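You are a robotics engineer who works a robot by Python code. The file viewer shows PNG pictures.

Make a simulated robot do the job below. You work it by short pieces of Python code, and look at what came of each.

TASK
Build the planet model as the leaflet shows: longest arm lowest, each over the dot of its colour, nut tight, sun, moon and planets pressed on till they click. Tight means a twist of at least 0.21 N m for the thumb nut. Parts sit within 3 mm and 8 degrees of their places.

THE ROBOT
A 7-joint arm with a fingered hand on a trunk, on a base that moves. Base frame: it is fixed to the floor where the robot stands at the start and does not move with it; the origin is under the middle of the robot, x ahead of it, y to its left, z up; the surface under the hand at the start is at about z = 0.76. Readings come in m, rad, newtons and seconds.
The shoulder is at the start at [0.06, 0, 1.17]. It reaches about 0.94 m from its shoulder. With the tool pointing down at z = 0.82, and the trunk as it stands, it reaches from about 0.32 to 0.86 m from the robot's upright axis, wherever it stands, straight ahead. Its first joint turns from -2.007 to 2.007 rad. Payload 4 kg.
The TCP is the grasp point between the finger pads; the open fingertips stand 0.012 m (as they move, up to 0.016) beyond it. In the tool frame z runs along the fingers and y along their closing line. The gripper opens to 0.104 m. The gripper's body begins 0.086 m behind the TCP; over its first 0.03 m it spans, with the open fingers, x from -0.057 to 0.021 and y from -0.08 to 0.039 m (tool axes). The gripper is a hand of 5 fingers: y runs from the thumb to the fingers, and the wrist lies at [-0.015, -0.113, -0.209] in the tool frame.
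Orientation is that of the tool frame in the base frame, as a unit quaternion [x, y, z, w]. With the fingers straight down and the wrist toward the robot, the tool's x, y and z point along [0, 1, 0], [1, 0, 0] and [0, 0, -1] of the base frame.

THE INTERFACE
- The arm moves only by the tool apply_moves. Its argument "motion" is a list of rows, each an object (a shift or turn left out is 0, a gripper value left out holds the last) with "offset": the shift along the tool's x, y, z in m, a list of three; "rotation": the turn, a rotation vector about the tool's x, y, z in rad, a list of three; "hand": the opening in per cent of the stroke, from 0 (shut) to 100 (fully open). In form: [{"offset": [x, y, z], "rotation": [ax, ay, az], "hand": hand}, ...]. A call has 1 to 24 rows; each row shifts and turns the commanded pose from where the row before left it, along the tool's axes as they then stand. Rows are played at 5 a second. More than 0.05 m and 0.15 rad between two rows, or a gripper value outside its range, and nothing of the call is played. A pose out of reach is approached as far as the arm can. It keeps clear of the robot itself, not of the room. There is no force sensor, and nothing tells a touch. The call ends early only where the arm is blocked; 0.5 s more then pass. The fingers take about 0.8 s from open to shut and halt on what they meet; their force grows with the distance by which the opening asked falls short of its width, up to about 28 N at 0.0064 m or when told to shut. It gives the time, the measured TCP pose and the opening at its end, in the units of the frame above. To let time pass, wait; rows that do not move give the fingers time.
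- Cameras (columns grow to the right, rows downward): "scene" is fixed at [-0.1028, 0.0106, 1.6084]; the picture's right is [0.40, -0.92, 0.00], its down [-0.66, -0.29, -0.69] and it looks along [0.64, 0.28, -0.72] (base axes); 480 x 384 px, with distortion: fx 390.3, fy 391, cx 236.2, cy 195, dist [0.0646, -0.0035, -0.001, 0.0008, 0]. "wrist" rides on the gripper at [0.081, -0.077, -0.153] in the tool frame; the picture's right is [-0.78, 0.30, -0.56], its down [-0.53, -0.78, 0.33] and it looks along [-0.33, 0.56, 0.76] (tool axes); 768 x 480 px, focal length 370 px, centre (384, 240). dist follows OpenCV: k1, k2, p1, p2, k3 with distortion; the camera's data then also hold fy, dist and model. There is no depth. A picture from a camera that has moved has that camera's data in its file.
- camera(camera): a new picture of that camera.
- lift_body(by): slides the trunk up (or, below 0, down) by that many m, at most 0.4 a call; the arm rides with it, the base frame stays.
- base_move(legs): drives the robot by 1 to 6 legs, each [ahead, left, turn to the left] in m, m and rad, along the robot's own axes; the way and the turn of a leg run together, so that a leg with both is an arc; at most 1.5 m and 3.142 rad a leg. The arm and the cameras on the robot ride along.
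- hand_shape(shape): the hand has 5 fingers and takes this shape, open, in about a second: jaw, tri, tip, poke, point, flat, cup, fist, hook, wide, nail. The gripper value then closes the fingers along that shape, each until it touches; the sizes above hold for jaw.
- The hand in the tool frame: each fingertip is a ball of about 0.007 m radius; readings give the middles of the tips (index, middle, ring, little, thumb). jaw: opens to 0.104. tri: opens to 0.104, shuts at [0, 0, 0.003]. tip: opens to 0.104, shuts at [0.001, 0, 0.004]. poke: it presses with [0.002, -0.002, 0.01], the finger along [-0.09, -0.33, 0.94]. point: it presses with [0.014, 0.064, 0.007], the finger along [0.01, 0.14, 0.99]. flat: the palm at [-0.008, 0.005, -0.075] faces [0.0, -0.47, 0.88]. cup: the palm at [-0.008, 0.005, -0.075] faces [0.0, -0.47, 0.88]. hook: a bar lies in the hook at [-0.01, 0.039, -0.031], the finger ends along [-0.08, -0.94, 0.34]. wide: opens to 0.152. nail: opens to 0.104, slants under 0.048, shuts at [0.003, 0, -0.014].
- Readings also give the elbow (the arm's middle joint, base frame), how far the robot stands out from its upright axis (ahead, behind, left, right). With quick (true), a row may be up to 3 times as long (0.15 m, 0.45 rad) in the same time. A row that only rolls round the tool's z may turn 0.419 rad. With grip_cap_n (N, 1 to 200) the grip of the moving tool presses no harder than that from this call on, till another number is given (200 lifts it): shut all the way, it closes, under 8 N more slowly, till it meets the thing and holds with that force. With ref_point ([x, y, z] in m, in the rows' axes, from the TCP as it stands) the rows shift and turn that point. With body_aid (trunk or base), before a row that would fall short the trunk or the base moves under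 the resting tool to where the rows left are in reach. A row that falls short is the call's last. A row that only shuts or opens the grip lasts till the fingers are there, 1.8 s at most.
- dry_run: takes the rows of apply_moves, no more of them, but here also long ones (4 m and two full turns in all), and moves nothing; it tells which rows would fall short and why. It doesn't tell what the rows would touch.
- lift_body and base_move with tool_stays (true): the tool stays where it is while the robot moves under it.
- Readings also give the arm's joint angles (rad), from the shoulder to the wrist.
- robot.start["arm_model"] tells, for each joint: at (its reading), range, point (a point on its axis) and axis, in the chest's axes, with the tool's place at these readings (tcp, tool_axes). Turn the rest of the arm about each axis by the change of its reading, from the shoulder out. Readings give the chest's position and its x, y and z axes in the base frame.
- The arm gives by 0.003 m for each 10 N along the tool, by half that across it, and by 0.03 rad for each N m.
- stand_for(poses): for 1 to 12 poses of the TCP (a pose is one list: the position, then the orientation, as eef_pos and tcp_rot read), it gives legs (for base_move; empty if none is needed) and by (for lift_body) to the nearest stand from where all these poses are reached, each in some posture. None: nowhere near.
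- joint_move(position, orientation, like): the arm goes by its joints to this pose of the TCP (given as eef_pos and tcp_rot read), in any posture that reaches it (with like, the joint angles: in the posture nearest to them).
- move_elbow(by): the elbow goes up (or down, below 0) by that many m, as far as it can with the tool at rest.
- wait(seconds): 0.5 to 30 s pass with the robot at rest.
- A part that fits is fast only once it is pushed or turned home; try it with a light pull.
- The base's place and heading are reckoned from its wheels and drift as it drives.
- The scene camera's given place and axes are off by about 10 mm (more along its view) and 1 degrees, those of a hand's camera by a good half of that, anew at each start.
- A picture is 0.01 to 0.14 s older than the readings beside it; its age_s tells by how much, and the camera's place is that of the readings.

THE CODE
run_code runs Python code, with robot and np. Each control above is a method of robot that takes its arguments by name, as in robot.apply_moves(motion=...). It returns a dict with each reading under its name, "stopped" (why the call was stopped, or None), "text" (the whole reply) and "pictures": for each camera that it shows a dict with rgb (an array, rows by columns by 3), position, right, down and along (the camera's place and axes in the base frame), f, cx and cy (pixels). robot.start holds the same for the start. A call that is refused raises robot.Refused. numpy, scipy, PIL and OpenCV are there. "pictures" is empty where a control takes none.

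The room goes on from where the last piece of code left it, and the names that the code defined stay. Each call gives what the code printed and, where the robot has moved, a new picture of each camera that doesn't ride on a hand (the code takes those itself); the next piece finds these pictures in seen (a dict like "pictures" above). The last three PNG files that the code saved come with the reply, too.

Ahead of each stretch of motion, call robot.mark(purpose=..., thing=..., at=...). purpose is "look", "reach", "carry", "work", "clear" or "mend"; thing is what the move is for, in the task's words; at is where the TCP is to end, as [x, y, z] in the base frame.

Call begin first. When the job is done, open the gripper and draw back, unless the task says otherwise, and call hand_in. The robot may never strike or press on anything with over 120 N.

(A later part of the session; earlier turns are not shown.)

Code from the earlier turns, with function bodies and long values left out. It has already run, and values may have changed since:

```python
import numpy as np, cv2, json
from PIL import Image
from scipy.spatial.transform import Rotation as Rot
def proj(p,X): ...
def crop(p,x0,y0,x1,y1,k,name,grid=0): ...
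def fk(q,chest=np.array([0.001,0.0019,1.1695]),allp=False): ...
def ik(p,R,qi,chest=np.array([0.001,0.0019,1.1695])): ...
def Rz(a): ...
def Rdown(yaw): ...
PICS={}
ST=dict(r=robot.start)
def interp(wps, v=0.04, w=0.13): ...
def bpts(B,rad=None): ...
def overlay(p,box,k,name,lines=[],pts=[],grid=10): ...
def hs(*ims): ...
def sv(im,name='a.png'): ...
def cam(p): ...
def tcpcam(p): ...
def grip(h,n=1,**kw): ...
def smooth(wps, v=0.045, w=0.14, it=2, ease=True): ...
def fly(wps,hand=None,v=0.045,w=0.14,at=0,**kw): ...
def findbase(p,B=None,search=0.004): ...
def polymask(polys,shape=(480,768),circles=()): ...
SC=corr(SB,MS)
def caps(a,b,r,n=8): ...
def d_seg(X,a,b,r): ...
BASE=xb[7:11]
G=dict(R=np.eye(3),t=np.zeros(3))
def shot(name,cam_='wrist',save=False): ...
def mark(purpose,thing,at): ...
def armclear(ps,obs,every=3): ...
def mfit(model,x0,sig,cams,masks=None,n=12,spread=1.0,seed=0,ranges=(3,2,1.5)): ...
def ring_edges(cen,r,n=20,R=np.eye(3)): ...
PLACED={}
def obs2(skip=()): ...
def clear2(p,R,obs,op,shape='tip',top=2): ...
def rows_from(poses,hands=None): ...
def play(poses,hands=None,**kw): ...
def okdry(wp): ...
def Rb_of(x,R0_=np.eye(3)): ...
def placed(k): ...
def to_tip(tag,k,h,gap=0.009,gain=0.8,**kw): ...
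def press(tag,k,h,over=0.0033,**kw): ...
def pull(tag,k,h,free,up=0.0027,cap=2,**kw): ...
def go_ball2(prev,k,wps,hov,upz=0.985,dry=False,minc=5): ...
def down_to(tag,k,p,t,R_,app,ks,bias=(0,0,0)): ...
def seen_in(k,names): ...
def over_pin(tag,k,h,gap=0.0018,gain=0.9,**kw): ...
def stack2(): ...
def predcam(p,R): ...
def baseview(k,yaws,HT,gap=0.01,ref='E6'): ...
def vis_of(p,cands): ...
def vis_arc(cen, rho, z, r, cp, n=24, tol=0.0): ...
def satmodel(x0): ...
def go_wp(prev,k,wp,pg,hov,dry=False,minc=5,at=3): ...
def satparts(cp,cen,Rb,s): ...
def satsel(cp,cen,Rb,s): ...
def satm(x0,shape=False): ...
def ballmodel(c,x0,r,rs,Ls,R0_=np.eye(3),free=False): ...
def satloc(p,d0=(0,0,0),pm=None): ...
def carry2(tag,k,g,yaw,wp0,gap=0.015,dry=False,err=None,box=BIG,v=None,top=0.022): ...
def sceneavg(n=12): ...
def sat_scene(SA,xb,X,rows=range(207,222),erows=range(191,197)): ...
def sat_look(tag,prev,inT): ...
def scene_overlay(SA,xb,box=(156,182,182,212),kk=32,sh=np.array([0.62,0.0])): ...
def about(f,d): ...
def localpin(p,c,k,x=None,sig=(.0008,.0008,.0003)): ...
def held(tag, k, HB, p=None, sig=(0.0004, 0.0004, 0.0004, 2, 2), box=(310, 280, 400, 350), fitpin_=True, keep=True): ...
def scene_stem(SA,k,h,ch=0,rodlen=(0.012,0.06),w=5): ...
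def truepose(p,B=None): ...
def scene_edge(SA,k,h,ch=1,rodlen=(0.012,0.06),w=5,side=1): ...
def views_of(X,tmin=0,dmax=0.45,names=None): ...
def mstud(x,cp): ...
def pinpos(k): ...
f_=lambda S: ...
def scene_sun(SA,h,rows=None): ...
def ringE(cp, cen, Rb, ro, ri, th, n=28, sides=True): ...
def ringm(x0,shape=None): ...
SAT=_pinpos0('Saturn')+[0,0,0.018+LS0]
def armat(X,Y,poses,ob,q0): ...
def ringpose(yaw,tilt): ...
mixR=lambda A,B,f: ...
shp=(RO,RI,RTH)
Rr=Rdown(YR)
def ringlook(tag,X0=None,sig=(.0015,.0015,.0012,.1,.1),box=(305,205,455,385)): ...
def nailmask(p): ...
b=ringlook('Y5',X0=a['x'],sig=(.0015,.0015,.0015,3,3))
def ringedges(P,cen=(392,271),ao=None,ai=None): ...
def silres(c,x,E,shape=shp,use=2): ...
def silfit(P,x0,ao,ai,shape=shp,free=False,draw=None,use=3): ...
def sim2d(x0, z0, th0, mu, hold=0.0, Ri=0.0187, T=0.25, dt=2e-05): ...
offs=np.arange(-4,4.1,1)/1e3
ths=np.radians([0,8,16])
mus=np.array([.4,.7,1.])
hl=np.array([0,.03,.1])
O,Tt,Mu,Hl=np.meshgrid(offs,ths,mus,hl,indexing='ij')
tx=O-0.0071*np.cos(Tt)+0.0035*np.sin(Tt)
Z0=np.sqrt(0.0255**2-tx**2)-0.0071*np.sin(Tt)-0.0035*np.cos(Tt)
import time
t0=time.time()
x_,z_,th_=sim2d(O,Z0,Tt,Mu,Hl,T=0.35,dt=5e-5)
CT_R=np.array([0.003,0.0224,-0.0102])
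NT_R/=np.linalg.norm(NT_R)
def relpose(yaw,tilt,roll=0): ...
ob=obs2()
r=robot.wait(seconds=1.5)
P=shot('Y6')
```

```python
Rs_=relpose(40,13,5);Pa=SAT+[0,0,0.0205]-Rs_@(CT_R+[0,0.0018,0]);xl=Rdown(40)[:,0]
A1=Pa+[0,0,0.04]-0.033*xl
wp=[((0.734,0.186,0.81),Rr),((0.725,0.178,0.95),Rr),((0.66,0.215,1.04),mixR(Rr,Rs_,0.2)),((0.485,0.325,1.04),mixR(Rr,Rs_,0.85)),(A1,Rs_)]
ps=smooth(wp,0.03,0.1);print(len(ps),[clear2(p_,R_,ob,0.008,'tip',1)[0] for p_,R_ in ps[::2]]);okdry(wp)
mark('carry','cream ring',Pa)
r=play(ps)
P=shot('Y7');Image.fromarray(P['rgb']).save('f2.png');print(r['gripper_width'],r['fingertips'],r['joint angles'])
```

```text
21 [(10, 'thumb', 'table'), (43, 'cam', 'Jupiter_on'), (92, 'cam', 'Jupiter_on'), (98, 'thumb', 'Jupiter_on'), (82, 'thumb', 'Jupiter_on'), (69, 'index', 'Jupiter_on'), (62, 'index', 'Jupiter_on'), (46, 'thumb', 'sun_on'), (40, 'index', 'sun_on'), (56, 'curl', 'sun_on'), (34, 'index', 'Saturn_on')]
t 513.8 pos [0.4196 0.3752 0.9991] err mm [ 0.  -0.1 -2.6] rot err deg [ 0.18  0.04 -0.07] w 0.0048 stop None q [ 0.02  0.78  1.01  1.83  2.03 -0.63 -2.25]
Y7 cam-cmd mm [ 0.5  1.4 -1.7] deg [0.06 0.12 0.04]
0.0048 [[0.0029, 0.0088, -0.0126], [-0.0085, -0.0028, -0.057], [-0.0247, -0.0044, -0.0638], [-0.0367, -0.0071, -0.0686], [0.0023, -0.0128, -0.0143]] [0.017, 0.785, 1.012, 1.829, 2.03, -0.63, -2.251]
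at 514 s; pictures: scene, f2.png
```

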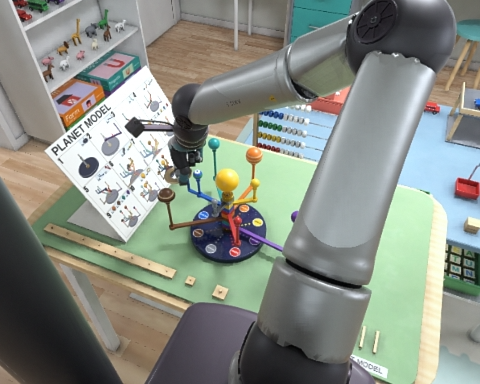

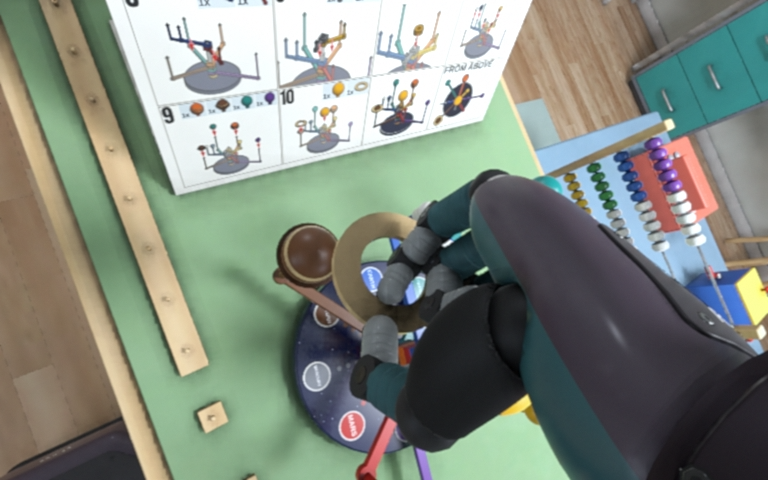

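```python
P=PICS['Y7'];f=findbase(P,search=0.004);print(list(f))
c=cam(P);pm=nailmask(P)
xs=mfit(satm(np.r_[SAT,0,0]),np.r_[SAT,0,0],(.003,.003,.0003,1,1),[c],masks=[pm|polymask([np.array([(333,210),(333,330),(450,330),(450,210)])])],n=10,ranges=(5,3,2,1.5))
print('Saturn - SAT',((xs[:3]-SAT)*1e3).round(1))
tp,tR=tcpcam(P);nw=tR@NT_R;rv=np.cross([0,0,1],nw);x0=np.r_[tp+tR@(CT_R+NT_R*0.0015),np.degrees(rv[:2])]
box=(265,195,455,385);im=overlay(c,box,5,None,satm(xs)(xs,c['position'])+ringm(x0,shp)(x0,c['position']))
sv(hs(crop(P,*box,5,None,10),im),'f1.png')
sv(overlay(c,(280,250,440,460),4,None,pts=list(bpts(BASE))),'f2.png')
```

```text
[23, 24, 29]
scores [83, 83, 83, 83, 83]
fit [ 0.4164  0.4203  0.9458 -0.9052 -0.4582] sd [0.0001 0.     0.0001 0.3005 0.313 ] med 0.19 106
Saturn - SAT [-0.4  1.4 -0.1]
at 514 s; pictures: f1.png, f2.png
```

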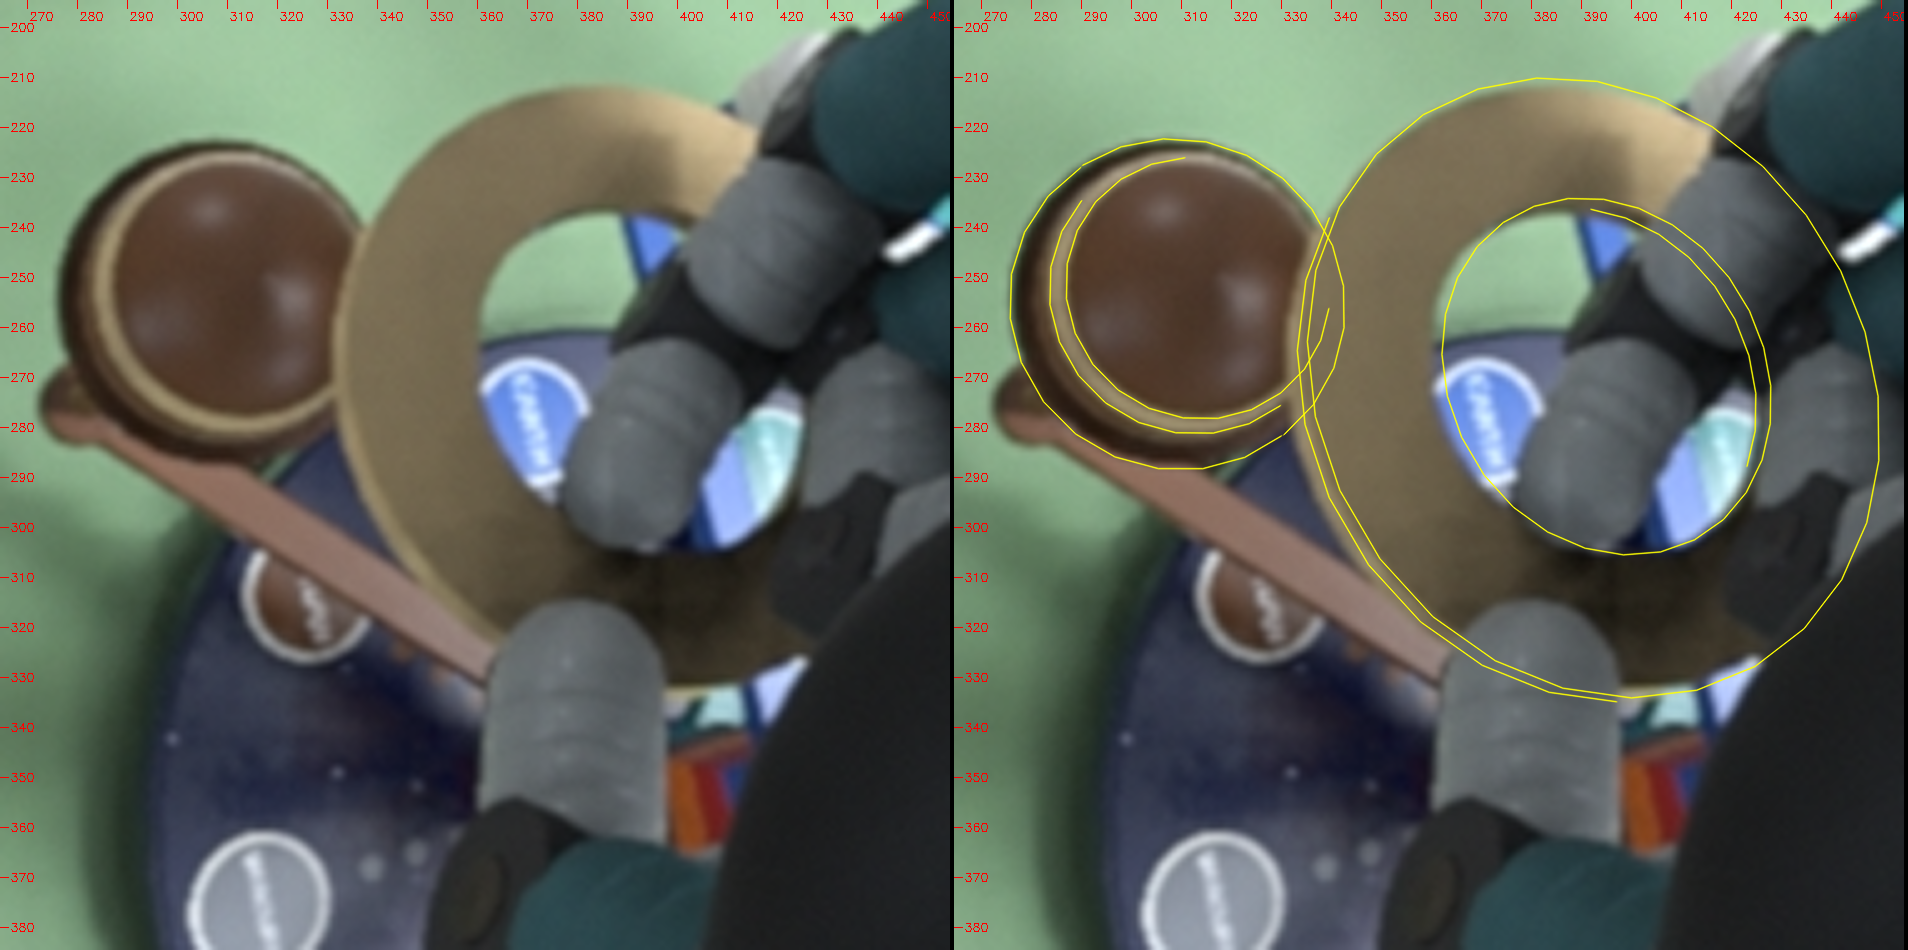

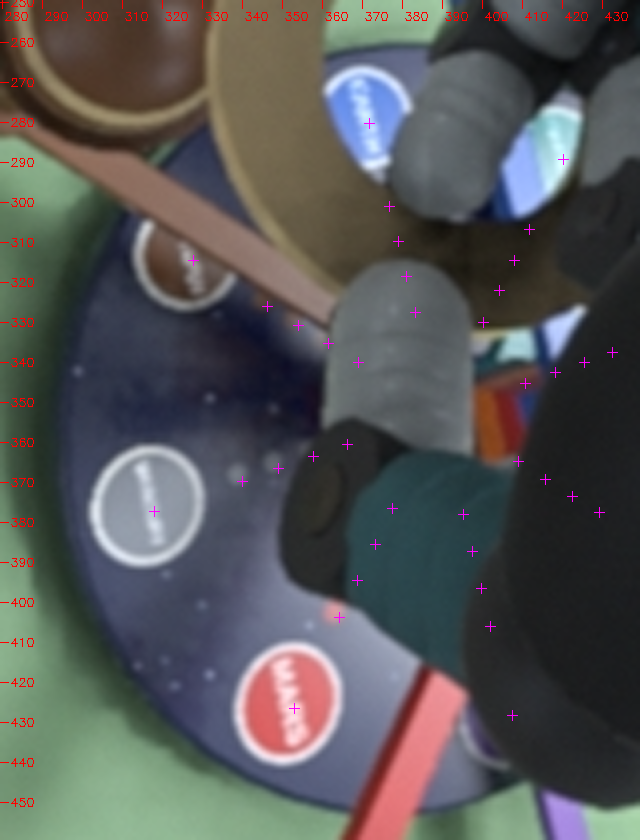

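```python
S2=xs[:3].copy()
def ringfit(P,x0,draw='f1.png',extra=[]):
    c=cam(P);tp,tR=tcpcam(P);ft=np.array(P['r']['fingertips']);mid=tp+tR@((ft[0]+ft[4])/2)
    def m(x,cp):
        Rb=Rb_of(x);out=[]
        for rho,inner in ((shp[0],0),(shp[1],1)):
            top=ring_edges(x[:3],rho,40,Rb);bot=ring_edges(x[:3]-Rb[:,2]*shp[2],rho,40,Rb)
            t0=ring_edges(x0[:3],rho,40,Rb_of(x0));b0=ring_edges(x0[:3]-Rb_of(x0)[:,2]*shp[2],rho,40,Rb_of(x0));c0=proj(c,x0[:3])
            for e1,e2,f1,f2 in zip(top,bot,t0,b0):
                u=proj(c,f1);n=np.array([-(u[1]-u[0])[1],(u[1]-u[0])[0]]);n*=np.sign(n@(u.mean(0)-c0));s=n@(proj(c,f2).mean(0)-u.mean(0))>0
                out.append(e2 if s!=bool(inner) else e1)
        return out
    pm=polymask([np.array([(409,222),(470,180),(480,330),(428,330),(426,300),(428,268),(408,270),(410,295),(400,308),(374,302),(372,285),(384,260),(397,238)]),np.array([(357,322),(370,311),(390,311),(400,325),(400,370),(355,370)])]+extra)
    x=mfit(m,x0,(.002,.002,.002,4,4),[c],masks=[pm],n=8,ranges=(4,3,2,1.5))
    print('ring top centre',(x[:3]*1e3).round(1),'in tool',(tR.T@(x[:3]-tp)*1e3).round(1),'from mid',(tR.T@(x[:3]-mid)*1e3).round(1),'n tool',(tR.T@Rb_of(x)[:,2]).round(3),'n level',(Rdown(40).T@Rb_of(x)[:,2]).round(3))
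    box=(305,195,455,350);sv(hs(crop(P,*box,5,None,10),overlay(c,box,5,None,m(x,None))),draw);return x,tp,tR
x7,tp,tR=ringfit(P,x0)
```

```text
scores [82, 82, 82, 82, 82]
fit [  0.4364   0.3942   1.0068 -10.7283   3.0334] sd [0.0001 0.0001 0.0003 0.3513 0.4174] med 0.19 106
ring top centre [ 436.4  394.2 1006.8] in tool [  3.9  21.7 -11.7] from mid [ 1.3 23.7  1.8] n tool [ 0.197 -0.066 -0.978] n level [ 0.109  0.16  -0.981]
at 514 s; pictures: f1.png
```

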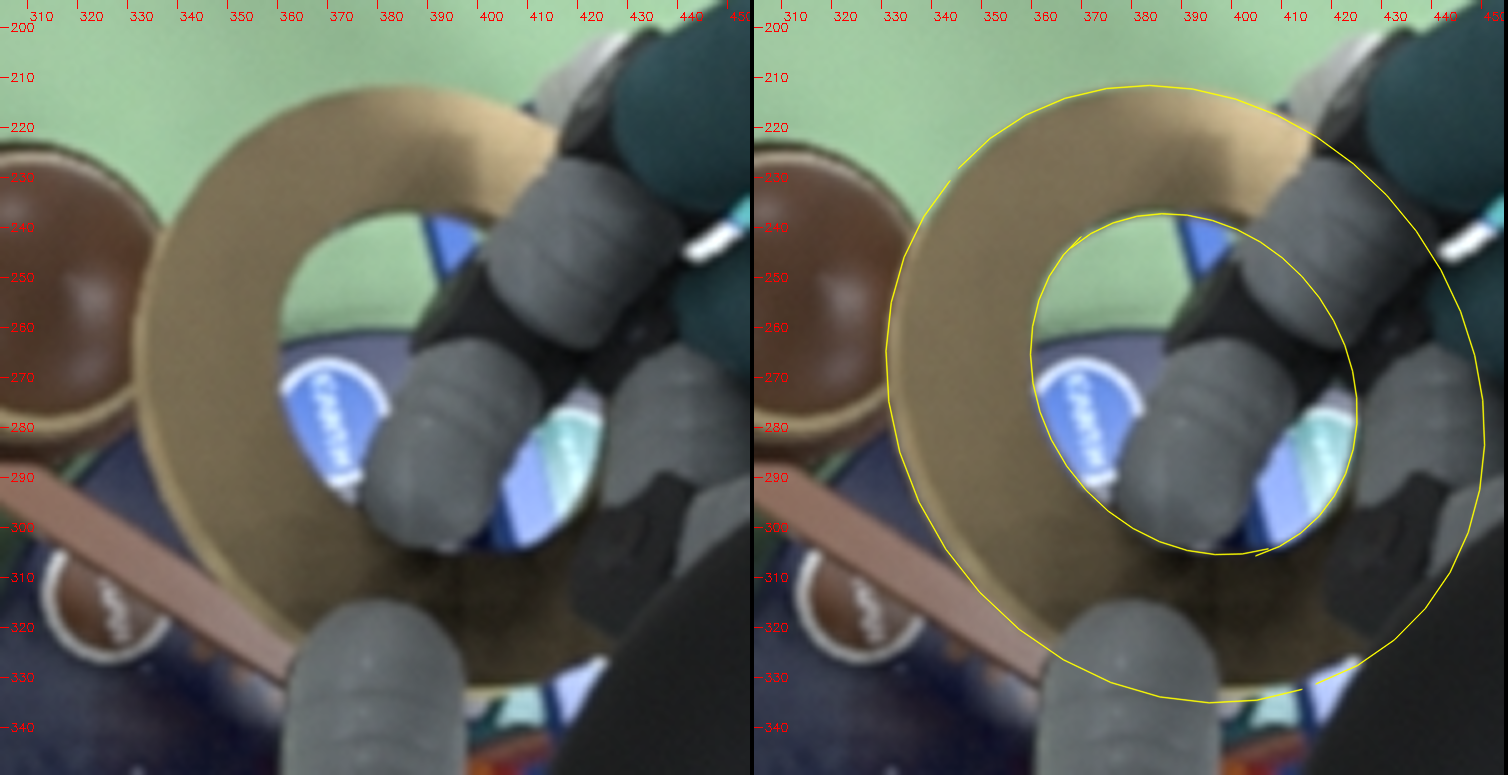

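```python
Rs2=relpose(40,13,8);CT2=np.array([0.0033,0.0224,-0.0095]);err=tp-ST['p']
Pf=S2+[0,0,0.021]-Rs2@(CT2+[0,0.001,0]);Pc=Pf-np.array([0.0004,0.0012,-0.0012])
wp=[(Pc+[0,0,0.018]-0.003*xl,Rs2),(Pc,Rs2)];okdry(wp);print(Pf,clear2(Pf,Rs2,obs2(skip=('Saturn',)),0.02,'tip',2))
mark('carry','cream ring',Pc)
r=fly(wp,v=0.013)
P=shot('Y8');c=cam(P);tp,tR=tcpcam(P);print('tcp-Pf',((tp-Pf)*1e3).round(1),r['gripper_width'],r['fingertips'])
nw=tR@np.array([0.197,-0.066,-0.978]);rv=np.cross([0,0,1],nw);x0=np.r_[tp+tR@[0.0039,0.0217,-0.0117],np.degrees(rv[:2])]
box=(295,195,455,355);xs0=np.r_[S2,0,0];sv(hs(crop(P,*box,5,None,10),overlay(c,box,5,None,satm(xs0)(xs0,c['position'])+ringm(x0,shp)(x0,c['position']))),'f1.png');Image.fromarray(P['rgb']).save('f2.png')
```

```text
[0.3984 0.4027 0.9624] [(49, 'curl', 'Earth_on'), (64, 'curl', 'sun_on')]
t 515.6 pos [0.3992 0.4035 0.9637] err mm [1.2 2.  0.1] rot err deg [-0.14 -0.11  0.11] w 0.0048 stop None q [-0.1   0.84  0.92  1.84  1.92 -0.55 -2.08]
Y8 cam-cmd mm [-0.5  1.9 -0.4] deg [-0.23 -0.16  0.12]
tcp-Pf [-1.   0.7  0.7] 0.0048 [[0.0029, 0.0088, -0.0126], [-0.0085, -0.0028, -0.057], [-0.0247, -0.0044, -0.0638], [-0.0367, -0.0071, -0.0686], [0.0023, -0.0128, -0.0143]]
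at 516 s; pictures: scene, f1.png, f2.png
```

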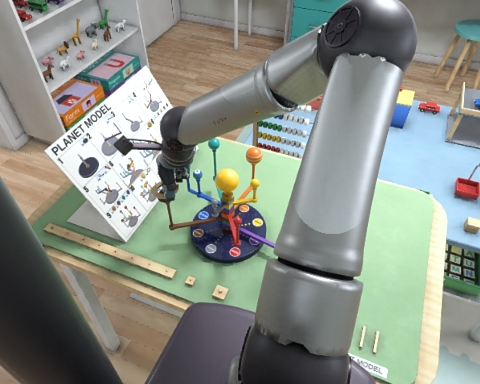

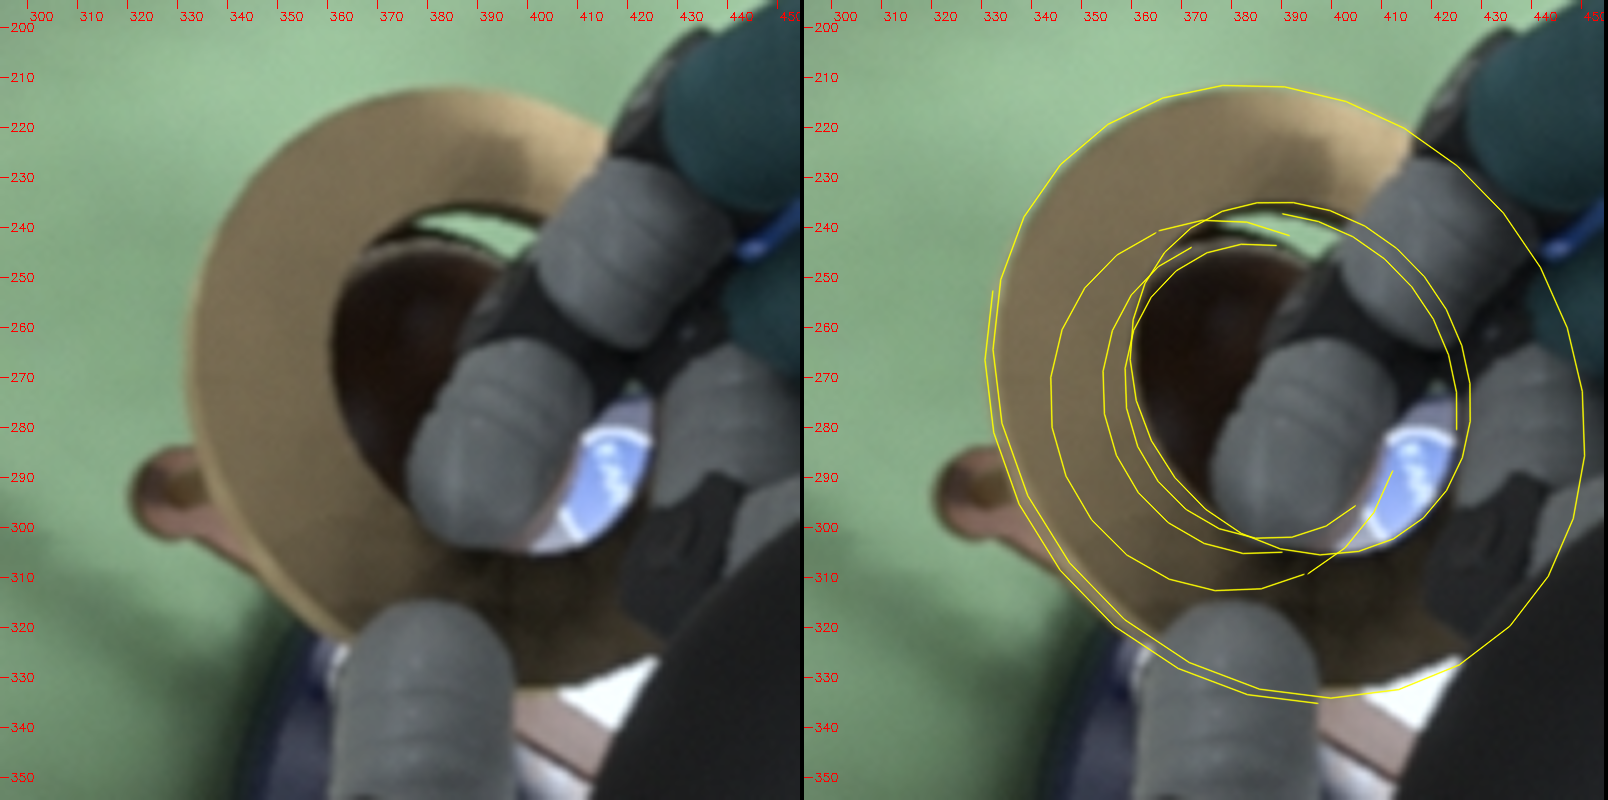

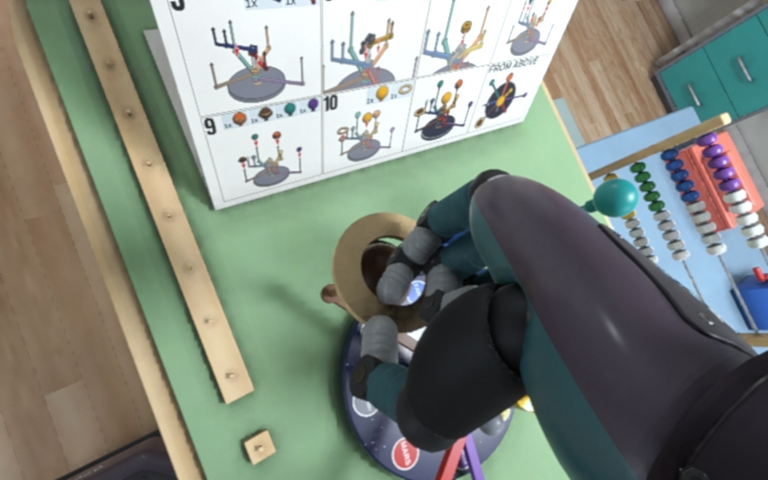

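```python
box=(350,228,430,312);k=11;g=lambda im:(255*(im/255.)**0.55).astype(np.uint8)
im1=g(crop(P,*box,k,None,10));im2=overlay(dict(c,rgb=g(c['rgb'])),box,k,None,satm(xs0)(xs0,c['position']))
sv(hs(im1,im2),'f1.png')
print(list(findbase(P,search=0.004)))
sv(overlay(c,(335,360,520,480),5,None,pts=list(bpts(BASE)+np.r_[(S2-SAT)[:2],0])),'f2.png')
ft=np.array(r['fingertips']);print('ring mid - ball, level axes',(Rdown(40).T@(tp+tR@CT2-S2)*1e3).round(1))
```

```text
[29]
ring mid - ball, level axes [  1.3  -1.2 -21.9]
at 516 s; pictures: f1.png, f2.png
```

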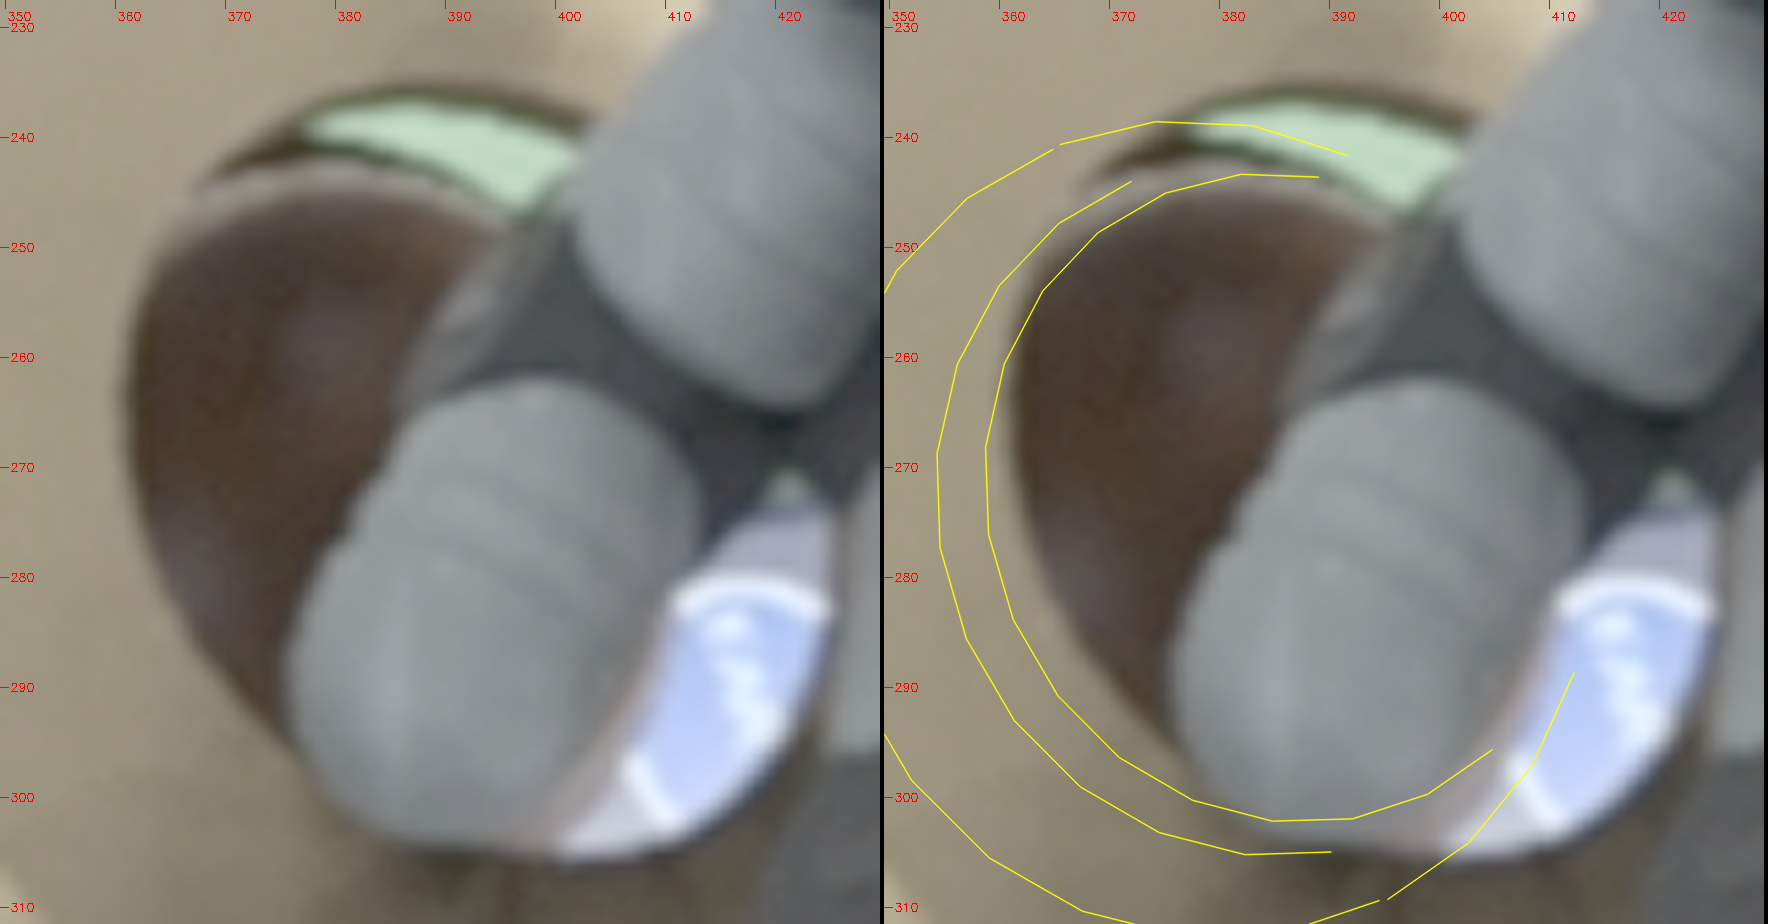

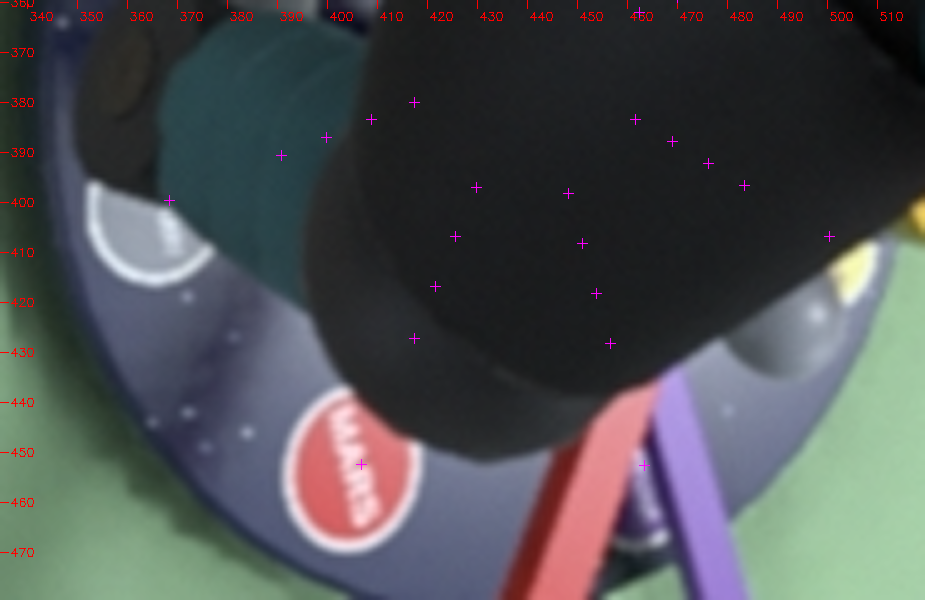

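```python
mark('clear','cream ring',ST['p'])
r=grip(20,1)
P=shot('Y9');c=cam(P);print(r['gripper_width'],r['fingertips'])
S3=S2+Rdown(40)@[0.0009,-0.0013,0];xr=np.r_[S3+[0,0,0.0017],0,0];box=(295,195,455,355)
sv(hs(crop(P,*box,5,None,10),overlay(c,box,5,None,ringm(xr,shp)(xr,c['position']))),'f1.png')
s=robot.camera(camera='scene')['pictures']['scene'];crop(s,135,150,215,230,10,'f2.png',10)
```

```text
t 517.1 pos [0.3985 0.4026 0.9626] err mm [ 0.5  1.1 -1. ] rot err deg [-0.08 -0.26  0.11] w 0.0217 stop None q [-0.1   0.84  0.92  1.83  1.92 -0.55 -2.08]
Y9 cam-cmd mm [-0.3  2.5 -0.1] deg [-0.21 -0.18  0.09]
0.0217 [[0.0015, 0.0184, -0.0141], [-0.0074, -0.0039, -0.0478], [-0.0248, -0.0061, -0.0555], [-0.0374, -0.0075, -0.0632], [0.0023, -0.018, -0.0143]]
at 517 s; pictures: scene, f1.png, f2.png
```

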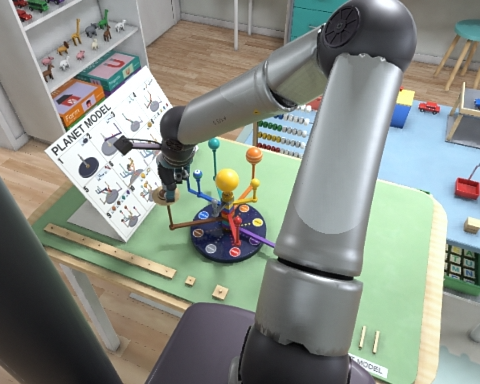

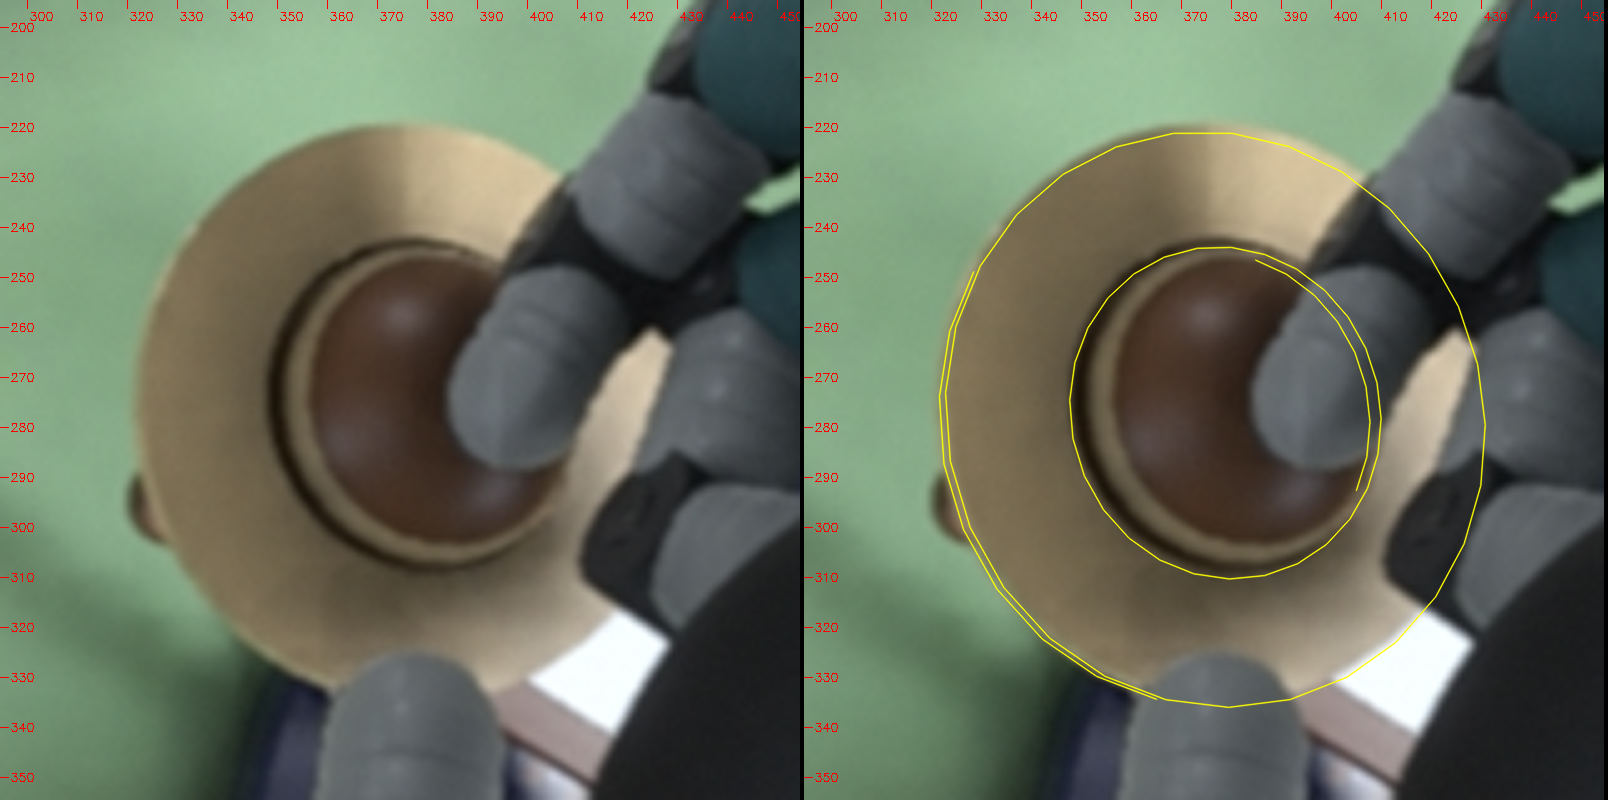

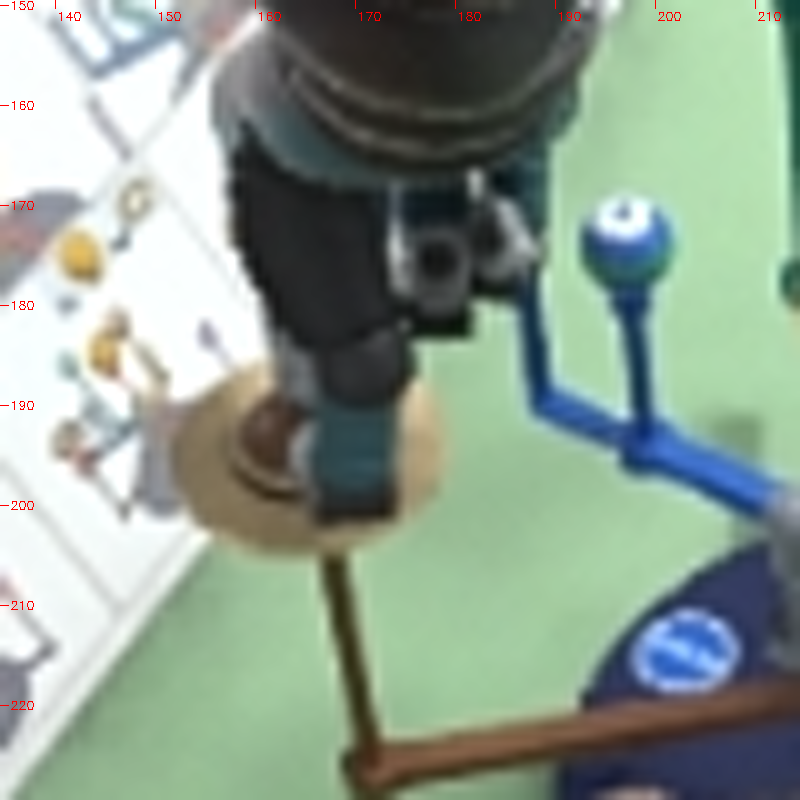

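```python
pm=nailmask(P)
xr2=mfit(ringm(xr,shp),xr,(.002,.002,.002,4,4),[c],masks=[pm],n=8,ranges=(4,3,2,1.5));print('ring top - Saturn centre',((xr2[:3]-S2)*1e3).round(1),'tilt',xr2[3:].round(1))
p0=ST['p'];Rb_=relpose(25,0,0)
for end,Re in (((0.40,0.02,1.10),Rdown(0)),((0.42,-0.05,1.10),Rdown(0)),((0.38,0.05,1.12),Rdown(10))):
    wp=[(p0+[-0.002,-0.002,0.04],Rs2),((0.385,0.34,1.07),mixR(Rs2,Re,0.2)),(end,Re)]
    ps=smooth(wp,0.04,0.12);print(len(ps),[clear2(p_,R_,ob,0.1 if i>1 else 0.02,'tip',1)[0] for i,(p_,R_) in enumerate(ps)],armclear(ps,ob),robot.dry_run(motion=rows_from(interp(wp,3,6)))['text'][:60])
```

```text
scores [89, 89, 89, 89, 89]
fit [ 0.4146  0.4209  0.9492  0.6103 -0.349 ] sd [0.0001 0.     0.0003 0.5723 0.6067] med 0.2 141
ring top - Saturn centre [-1.7  0.5  3.4] tilt [ 0.6 -0.3]
13 [(4, 'index', 'Saturn_on'), (42, 'index', 'Saturn_on'), (63, 'index', 'Saturn_on'), (90, 'index', 'sun_on'), (83, 'index', 'sun_on'), (87, 'index', 'sun_on'), (104, 'index', 'sun_on'), (130, 'index', 'sun_on'), (122, 'index', 'Neptune_on'), (123, 'index', 'Neptune_on'), (135, 'index', 'Neptune_on'), (152, 'index', 'Neptune_on'), (161, 'index', 'Neptune_on')] ([(195, 'sun_on', 0), (207, 'Saturn_on', 0)], 'joint margin', np.float64(0.05), array([ 0.6 ,  0.06,  0.27,  2.3 ,  2.44, -0.64, -2.95])) every row is in reach
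fingertips at the last pose, as now be
15 [(4, 'index', 'Saturn_on'), (41, 'index', 'Saturn_on'), (62, 'index', 'Saturn_on'), (90, 'index', 'sun_on'), (82, 'index', 'sun_on'), (83, 'index', 'sun_on'), (97, 'index', 'sun_on'), (121, 'index', 'sun_on'), (118, 'index', 'Neptune_on'), (116, 'index', 'Neptune_on'), (125, 'index', 'Neptune_on'), (145, 'index', 'Neptune_on'), (171, 'index', 'Neptune_on'), (195, 'index', 'Neptune_on'), (206, 'index', 'Neptune_on')] ([(195, 'sun_on', 0), (207, 'Saturn_on', 0)], 'joint margin', np.float64(0.02), array([-0.27, -0.  , -0.76,  2.2 ,  2.22, -0.62, -2.98])) every row is in reach
fingertips at the last pose, as now be
12 [(5, 'index', 'Saturn_on'), (43, 'index', 'Saturn_on'), (65, 'index', 'Saturn_on'), (93, 'index', 'sun_on'), (90, 'index', 'sun_on'), (97, 'index', 'sun_on'), (117, 'index', 'sun_on'), (145, 'index', 'Mars_on'), (141, 'index', 'Neptune_on'), (146, 'index', 'Neptune_on'), (158, 'index', 'Neptune_on'), (165, 'index', 'Neptune_on')] ([(196, 'sun_on', 0), (207, 'Saturn_on', 0)], 'joint margin', np.float64(0.02), array([ 0.33, -0.07,  0.1 ,  2.31,  2.38, -0.53, -2.98])) every row is in reach
fingertips at the last pose, as now be
at 517 s; pictures: scene
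```

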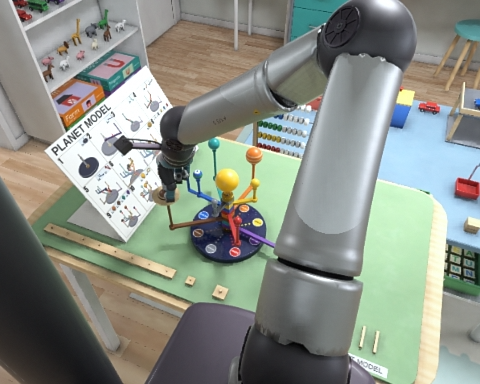

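```python
def occl(ps):
    q=np.array(ST['r']['joint angles']);x,y,h=ST['r']['robot x, y, heading'];ch=G['R']@np.array(ST['r']['chest position'])+G['t'];Rb=G['R']@Rz(np.degrees(h))
    for p_,R_ in ps: q,e=ik(Rb.T@(p_-ch),Rb.T@R_,q,np.zeros(3))
    P_=fk(q,np.zeros(3),True)[2]@Rb.T+ch;X=np.vstack([caps(P_[1],P_[3],0.065),caps(P_[3],P_[5],0.055,12),caps(P_[5],p_,0.05,6)])
    cs=np.array(SC['position']);o={k:round((d_seg(X[:,:3],cs,v)-X[:,3]).min()*1e3) for k,v in PLACED.items()}
    cp=p_+R_@[0.081,-0.077,-0.153];uv={k:tuple((np.array([384,240])+370*np.array([(v-cp)@R_@[-0.78,0.30,-0.56],(v-cp)@R_@[-0.53,-0.78,0.33]])/((v-cp)@R_@[-0.33,0.56,0.76])).astype(int).tolist()) for k,v in PLACED.items()}
    return sorted(o.items(),key=lambda a:a[1])[:2],uv,q.round(2)
for end,Re in (((0.42,0.0,1.08),relpose(-5,-15)),((0.42,-0.04,1.05),relpose(-5,-25)),((0.42,-0.06,1.05),relpose(0,-30,-15)),((0.44,-0.08,1.03),relpose(5,-30,-20))):
    wp=[(p0+[-0.002,-0.002,0.04],Rs2),((0.385,0.34,1.07),mixR(Rs2,Re,0.2)),(end,Re)]
    ps=smooth(wp,0.04,0.12);print(len(ps),[clear2(p_,R_,ob,0.1 if i>1 else 0.02,'tip',1)[0][0] for i,(p_,R_) in enumerate(ps)],armclear(ps,ob)[:3],robot.dry_run(motion=rows_from(interp(wp,3,6)))['text'][:21]);print('  ',occl(ps))
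```

```text
13 [5, 44, 69, 88, 81, 87, 107, 123, 116, 122, 140, 161, 172] ([(196, 'sun_on', 0), (208, 'Saturn_on', 0)], 'joint margin', np.float64(0.19)) every row is in reach
Traceback (most recent call last):
  File "code317", line 10, in <module>
    ps=smooth(wp,0.04,0.12);print(len(ps),[clear2(p_,R_,ob,0.1 if i>1 else 0.02,'tip',1)[0][0] for i,(p_,R_) in enumerate(ps)],armclear(ps,ob)[:3],robot.dry_run(motion=rows_from(interp(wp,3,6)))['text'][:21]);print('  ',occl(ps))
                                                                                                                                                                                                                            ~~~~^^^^
  File "code317", line 5, in occl
    cs=np.array(SC['position']);o={k:round((d_seg(X[:,:3],cs,v)-X[:,3]).min()*1e3) for k,v in PLACED.items()}
                                            ~~~~~^^^^^^^^^^^^^^
TypeError: d_seg() missing 1 required positional argument: 'r'
at 517 s; pictures: scene
```

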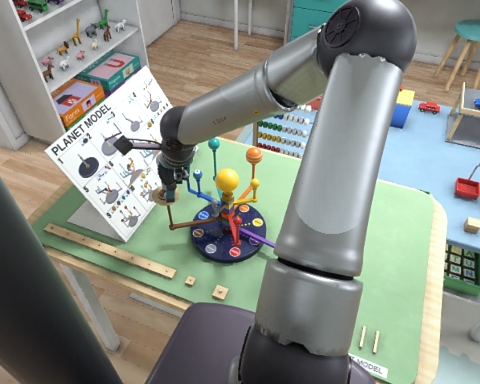

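```python
def occl(ps):
    q=np.array(ST['r']['joint angles']);x,y,h=ST['r']['robot x, y, heading'];ch=G['R']@np.array(ST['r']['chest position'])+G['t'];Rb=G['R']@Rz(np.degrees(h))
    for p_,R_ in ps: q,e=ik(Rb.T@(p_-ch),Rb.T@R_,q,np.zeros(3))
    P_=fk(q,np.zeros(3),True)[2]@Rb.T+ch;X=np.vstack([caps(P_[1],P_[3],0.065),caps(P_[3],P_[5],0.055,12),caps(P_[5],p_,0.05,6)])
    cs=np.array(SC['position']);o={k:round((d_seg(X[:,:3],cs,v,0)-X[:,3]).min()*1e3) for k,v in PLACED.items()}
    cp=p_+R_@[0.081,-0.077,-0.153];uv={k[:3]:tuple((np.array([384,240])+370*np.array([(v-cp)@R_@[-0.78,0.30,-0.56],(v-cp)@R_@[-0.53,-0.78,0.33]])/((v-cp)@R_@[-0.33,0.56,0.76])).astype(int).tolist()) for k,v in PLACED.items()}
    return sorted(o.items(),key=lambda a:a[1])[:2],uv,q.round(2)
for end,Re in (((0.42,0.0,1.08),relpose(-5,-15)),((0.42,-0.04,1.05),relpose(-5,-25)),((0.42,-0.06,1.05),relpose(0,-30,-15)),((0.42,-0.06,1.05),relpose(0,-25,15))):
    wp=[(p0+[-0.002,-0.002,0.04],Rs2),((0.385,0.34,1.07),mixR(Rs2,Re,0.2)),(end,Re)]
    ps=smooth(wp,0.04,0.12);print(len(ps),[clear2(p_,R_,ob,0.1 if i>1 else 0.02,'tip',1)[0][0] for i,(p_,R_) in enumerate(ps)],armclear(ps,ob)[:3],robot.dry_run(motion=rows_from(interp(wp,3,6)))['text'][:21]);print('  ',occl(ps))
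```

```text
13 [5, 44, 69, 88, 81, 87, 107, 123, 116, 122, 140, 161, 172] ([(196, 'sun_on', 0), (208, 'Saturn_on', 0)], 'joint margin', np.float64(0.19)) every row is in reach
   ([('Neptune', -8), ('Venus', 15)], {'moo': (-476, -91), 'Mer': (-339, 112), 'Ven': (-3, 106), 'Ear': (-387, -45), 'Mar': (-209, 237), 'Jup': (27, 21), 'Sat': (-1172, -103), 'Ura': (-156, -92), 'Nep': (132, 259), 'sun': (-192, 41)}, array([-0.13,  0.05, -0.47,  2.46, -0.33, -0.72, -0.21]))
14 [5, 44, 70, 89, 80, 84, 102, 115, 104, 106, 123, 149, 171, 178] ([(196, 'sun_on', 0), (208, 'Saturn_on', 0)], 'joint margin', np.float64(0.09)) every row is in reach
   ([('Neptune', -42), ('Venus', -6)], {'moo': (-816, -243), 'Mer': (-679, -7), 'Ven': (-117, 60), 'Ear': (-680, -176), 'Mar': (-496, 159), 'Jup': (-61, -12), 'Sat': (-2973, -702), 'Ura': (-286, -147), 'Nep': (45, 230), 'sun': (-393, -58)}, array([ 0.54,  0.4 , -0.12,  2.56, -1.26, -0.17,  0.63]))
15 [5, 42, 67, 91, 81, 82, 97, 122, 108, 106, 116, 137, 165, 187, 196] ([(195, 'sun_on', 0), (207, 'Saturn_on', 0)], 'joint margin', np.float64(0.04)) would fall short: row
   ([('Neptune', -35), ('Venus', 2)], {'moo': (-2392, -1510), 'Mer': (-1929, -795), 'Ven': (-286, -129), 'Ear': (-1747, -1074), 'Mar': (-1291, -261), 'Jup': (-176, -184), 'Sat': (4446, 2351), 'Ura': (-548, -500), 'Nep': (-62, 141), 'sun': (-829, -501)}, array([ 0.65,  0.49,  0.08,  2.6 , -0.93,  0.04,  0.24]))
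15 [5, 42, 67, 93, 83, 83, 96, 120, 108, 104, 114, 133, 161, 186, 197] ([(195, 'sun_on', 0), (207, 'Saturn_on', 0)], 'joint margin', np.float64(0.08)) every row is in reach
   ([('Neptune', 22), ('Mars', 60)], {'moo': (-252, 53), 'Mer': (-241, 149), 'Ven': (16, 149), 'Ear': (-216, 70), 'Mar': (-196, 225), 'Jup': (61, 97), 'Sat': (-605, 48), 'Ura': (-49, 45), 'Nep': (101, 256), 'sun': (-123, 99)}, array([ 1.93,  0.57,  0.95,  2.39,  1.14, -1.74, -2.19]))
at 517 s; pictures: scene
```

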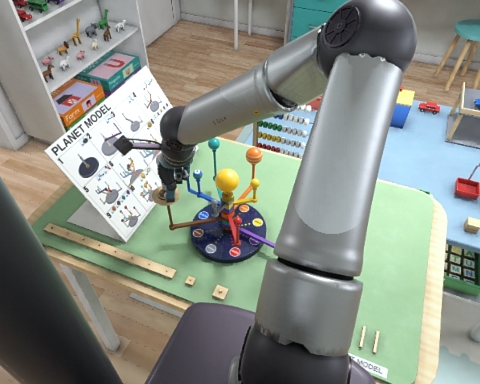

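```python
for end,Re in (((0.38,0.20,1.12),relpose(10,0,5)),((0.40,0.16,1.12),relpose(5,5,8)),((0.38,0.22,1.14),relpose(15,5,5)),((0.42,0.12,1.12),relpose(0,8,10))):
    wp=[(p0+[-0.002,-0.002,0.04],Rs2),((0.388,0.36,1.07),mixR(Rs2,Re,0.25)),(end,Re)]
    ps=smooth(wp,0.04,0.12);print(len(ps),[clear2(p_,R_,ob,0.1 if i>1 else 0.02,'tip',1)[0][0] for i,(p_,R_) in enumerate(ps)],armclear(ps,ob)[:3],robot.dry_run(motion=rows_from(interp(wp,3,6)))['text'][:21]);print('  ',occl(ps))
```

```text
9 [4, 40, 64, 96, 99, 106, 123, 144, 154] ([(194, 'sun_on', 0), (206, 'Saturn_on', 0)], 'joint margin', np.float64(0.39)) every row is in reach
   ([('Jupiter', -48), ('Neptune', -41)], {'moo': (193, 113), 'Mer': (233, 224), 'Ven': (338, 208), 'Ear': (217, 135), 'Mar': (272, 297), 'Jup': (353, 142), 'Sat': (102, 163), 'Ura': (279, 75), 'Nep': (398, 324), 'sun': (283, 186)}, array([ 0.48,  0.07,  0.74,  2.22,  2.13, -0.57, -2.22]))
10 [4, 40, 64, 95, 91, 94, 110, 135, 155, 154] ([(194, 'sun_on', 0), (206, 'Saturn_on', 0)], 'joint margin', np.float64(0.43)) every row is in reach
   ([('Neptune', -44), ('Venus', -26)], {'moo': (135, 95), 'Mer': (188, 210), 'Ven': (303, 183), 'Ear': (163, 116), 'Mar': (235, 282), 'Jup': (316, 110), 'Sat': (37, 160), 'Ura': (229, 43), 'Nep': (373, 299), 'sun': (235, 166)}, array([ 0.63,  0.11,  0.7 ,  2.17,  2.42, -0.5 , -2.55]))
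9 [3, 38, 60, 91, 105, 112, 129, 148, 157] ([(194, 'sun_on', 0), (205, 'Saturn_on', 0)], 'joint margin', np.float64(0.42)) every row is in reach
   ([('Neptune', -43), ('Jupiter', -29)], {'moo': (238, 118), 'Mer': (267, 227), 'Ven': (365, 217), 'Ear': (259, 141), 'Mar': (296, 298), 'Jup': (385, 153), 'Sat': (156, 165), 'Ura': (321, 84), 'Nep': (411, 334), 'sun': (315, 195)}, array([ 0.55,  0.1 ,  0.82,  2.1 ,  2.33, -0.41, -2.47]))
11 [4, 41, 64, 95, 86, 88, 103, 127, 143, 142, 144] ([(195, 'sun_on', 0), (206, 'Saturn_on', 0)], 'joint margin', np.float64(0.32)) every row is in reach
   ([('Neptune', -47), ('Venus', -26)], {'moo': (61, 93), 'Mer': (129, 212), 'Ven': (254, 172), 'Ear': (93, 114), 'Mar': (185, 283), 'Jup': (263, 91), 'Sat': (-44, 174), 'Ura': (161, 27), 'Nep': (337, 287), 'sun': (173, 160)}, array([ 0.77,  0.16,  0.67,  2.12,  2.54, -0.44, -2.7 ]))
at 517 s; pictures: scene
```

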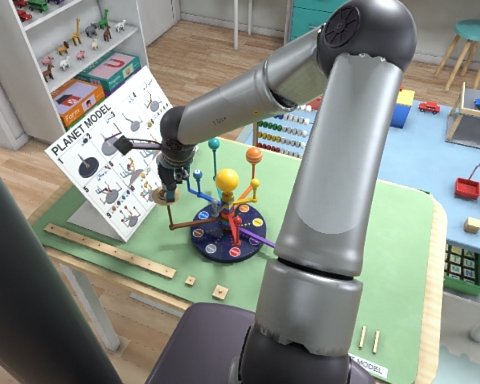

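```python
end,Re=(0.40,0.16,1.12),relpose(5,5,8)
wp=[(p0+[-0.002,-0.002,0.04],Rs2),((0.388,0.36,1.07),mixR(Rs2,Re,0.25)),(end,Re)];okdry(wp)
mark('clear','cream ring',end)
r=fly(wp,hand=100,at=3,v=0.04,w=0.12)
P=shot('Z1');Image.fromarray(P['rgb']).save('f1.png');crop(P,0,10,440,400,3,'f2.png',20);print(r['gripper_width'])
```

```text
t 519.8 pos [0.3988 0.1606 1.1224] err mm [-1.2  0.6  2.4] rot err deg [ 0.12 -0.23  0.03] w 0.0981 stop None q [ 1.43  0.46  2.02  2.26  2.22 -0.68 -2.05]
Z1 cam-cmd mm [-0.9  0.6  2.5] deg [-0.1   0.   -0.11]
0.0981
at 520 s; pictures: scene, f1.png, f2.png
```

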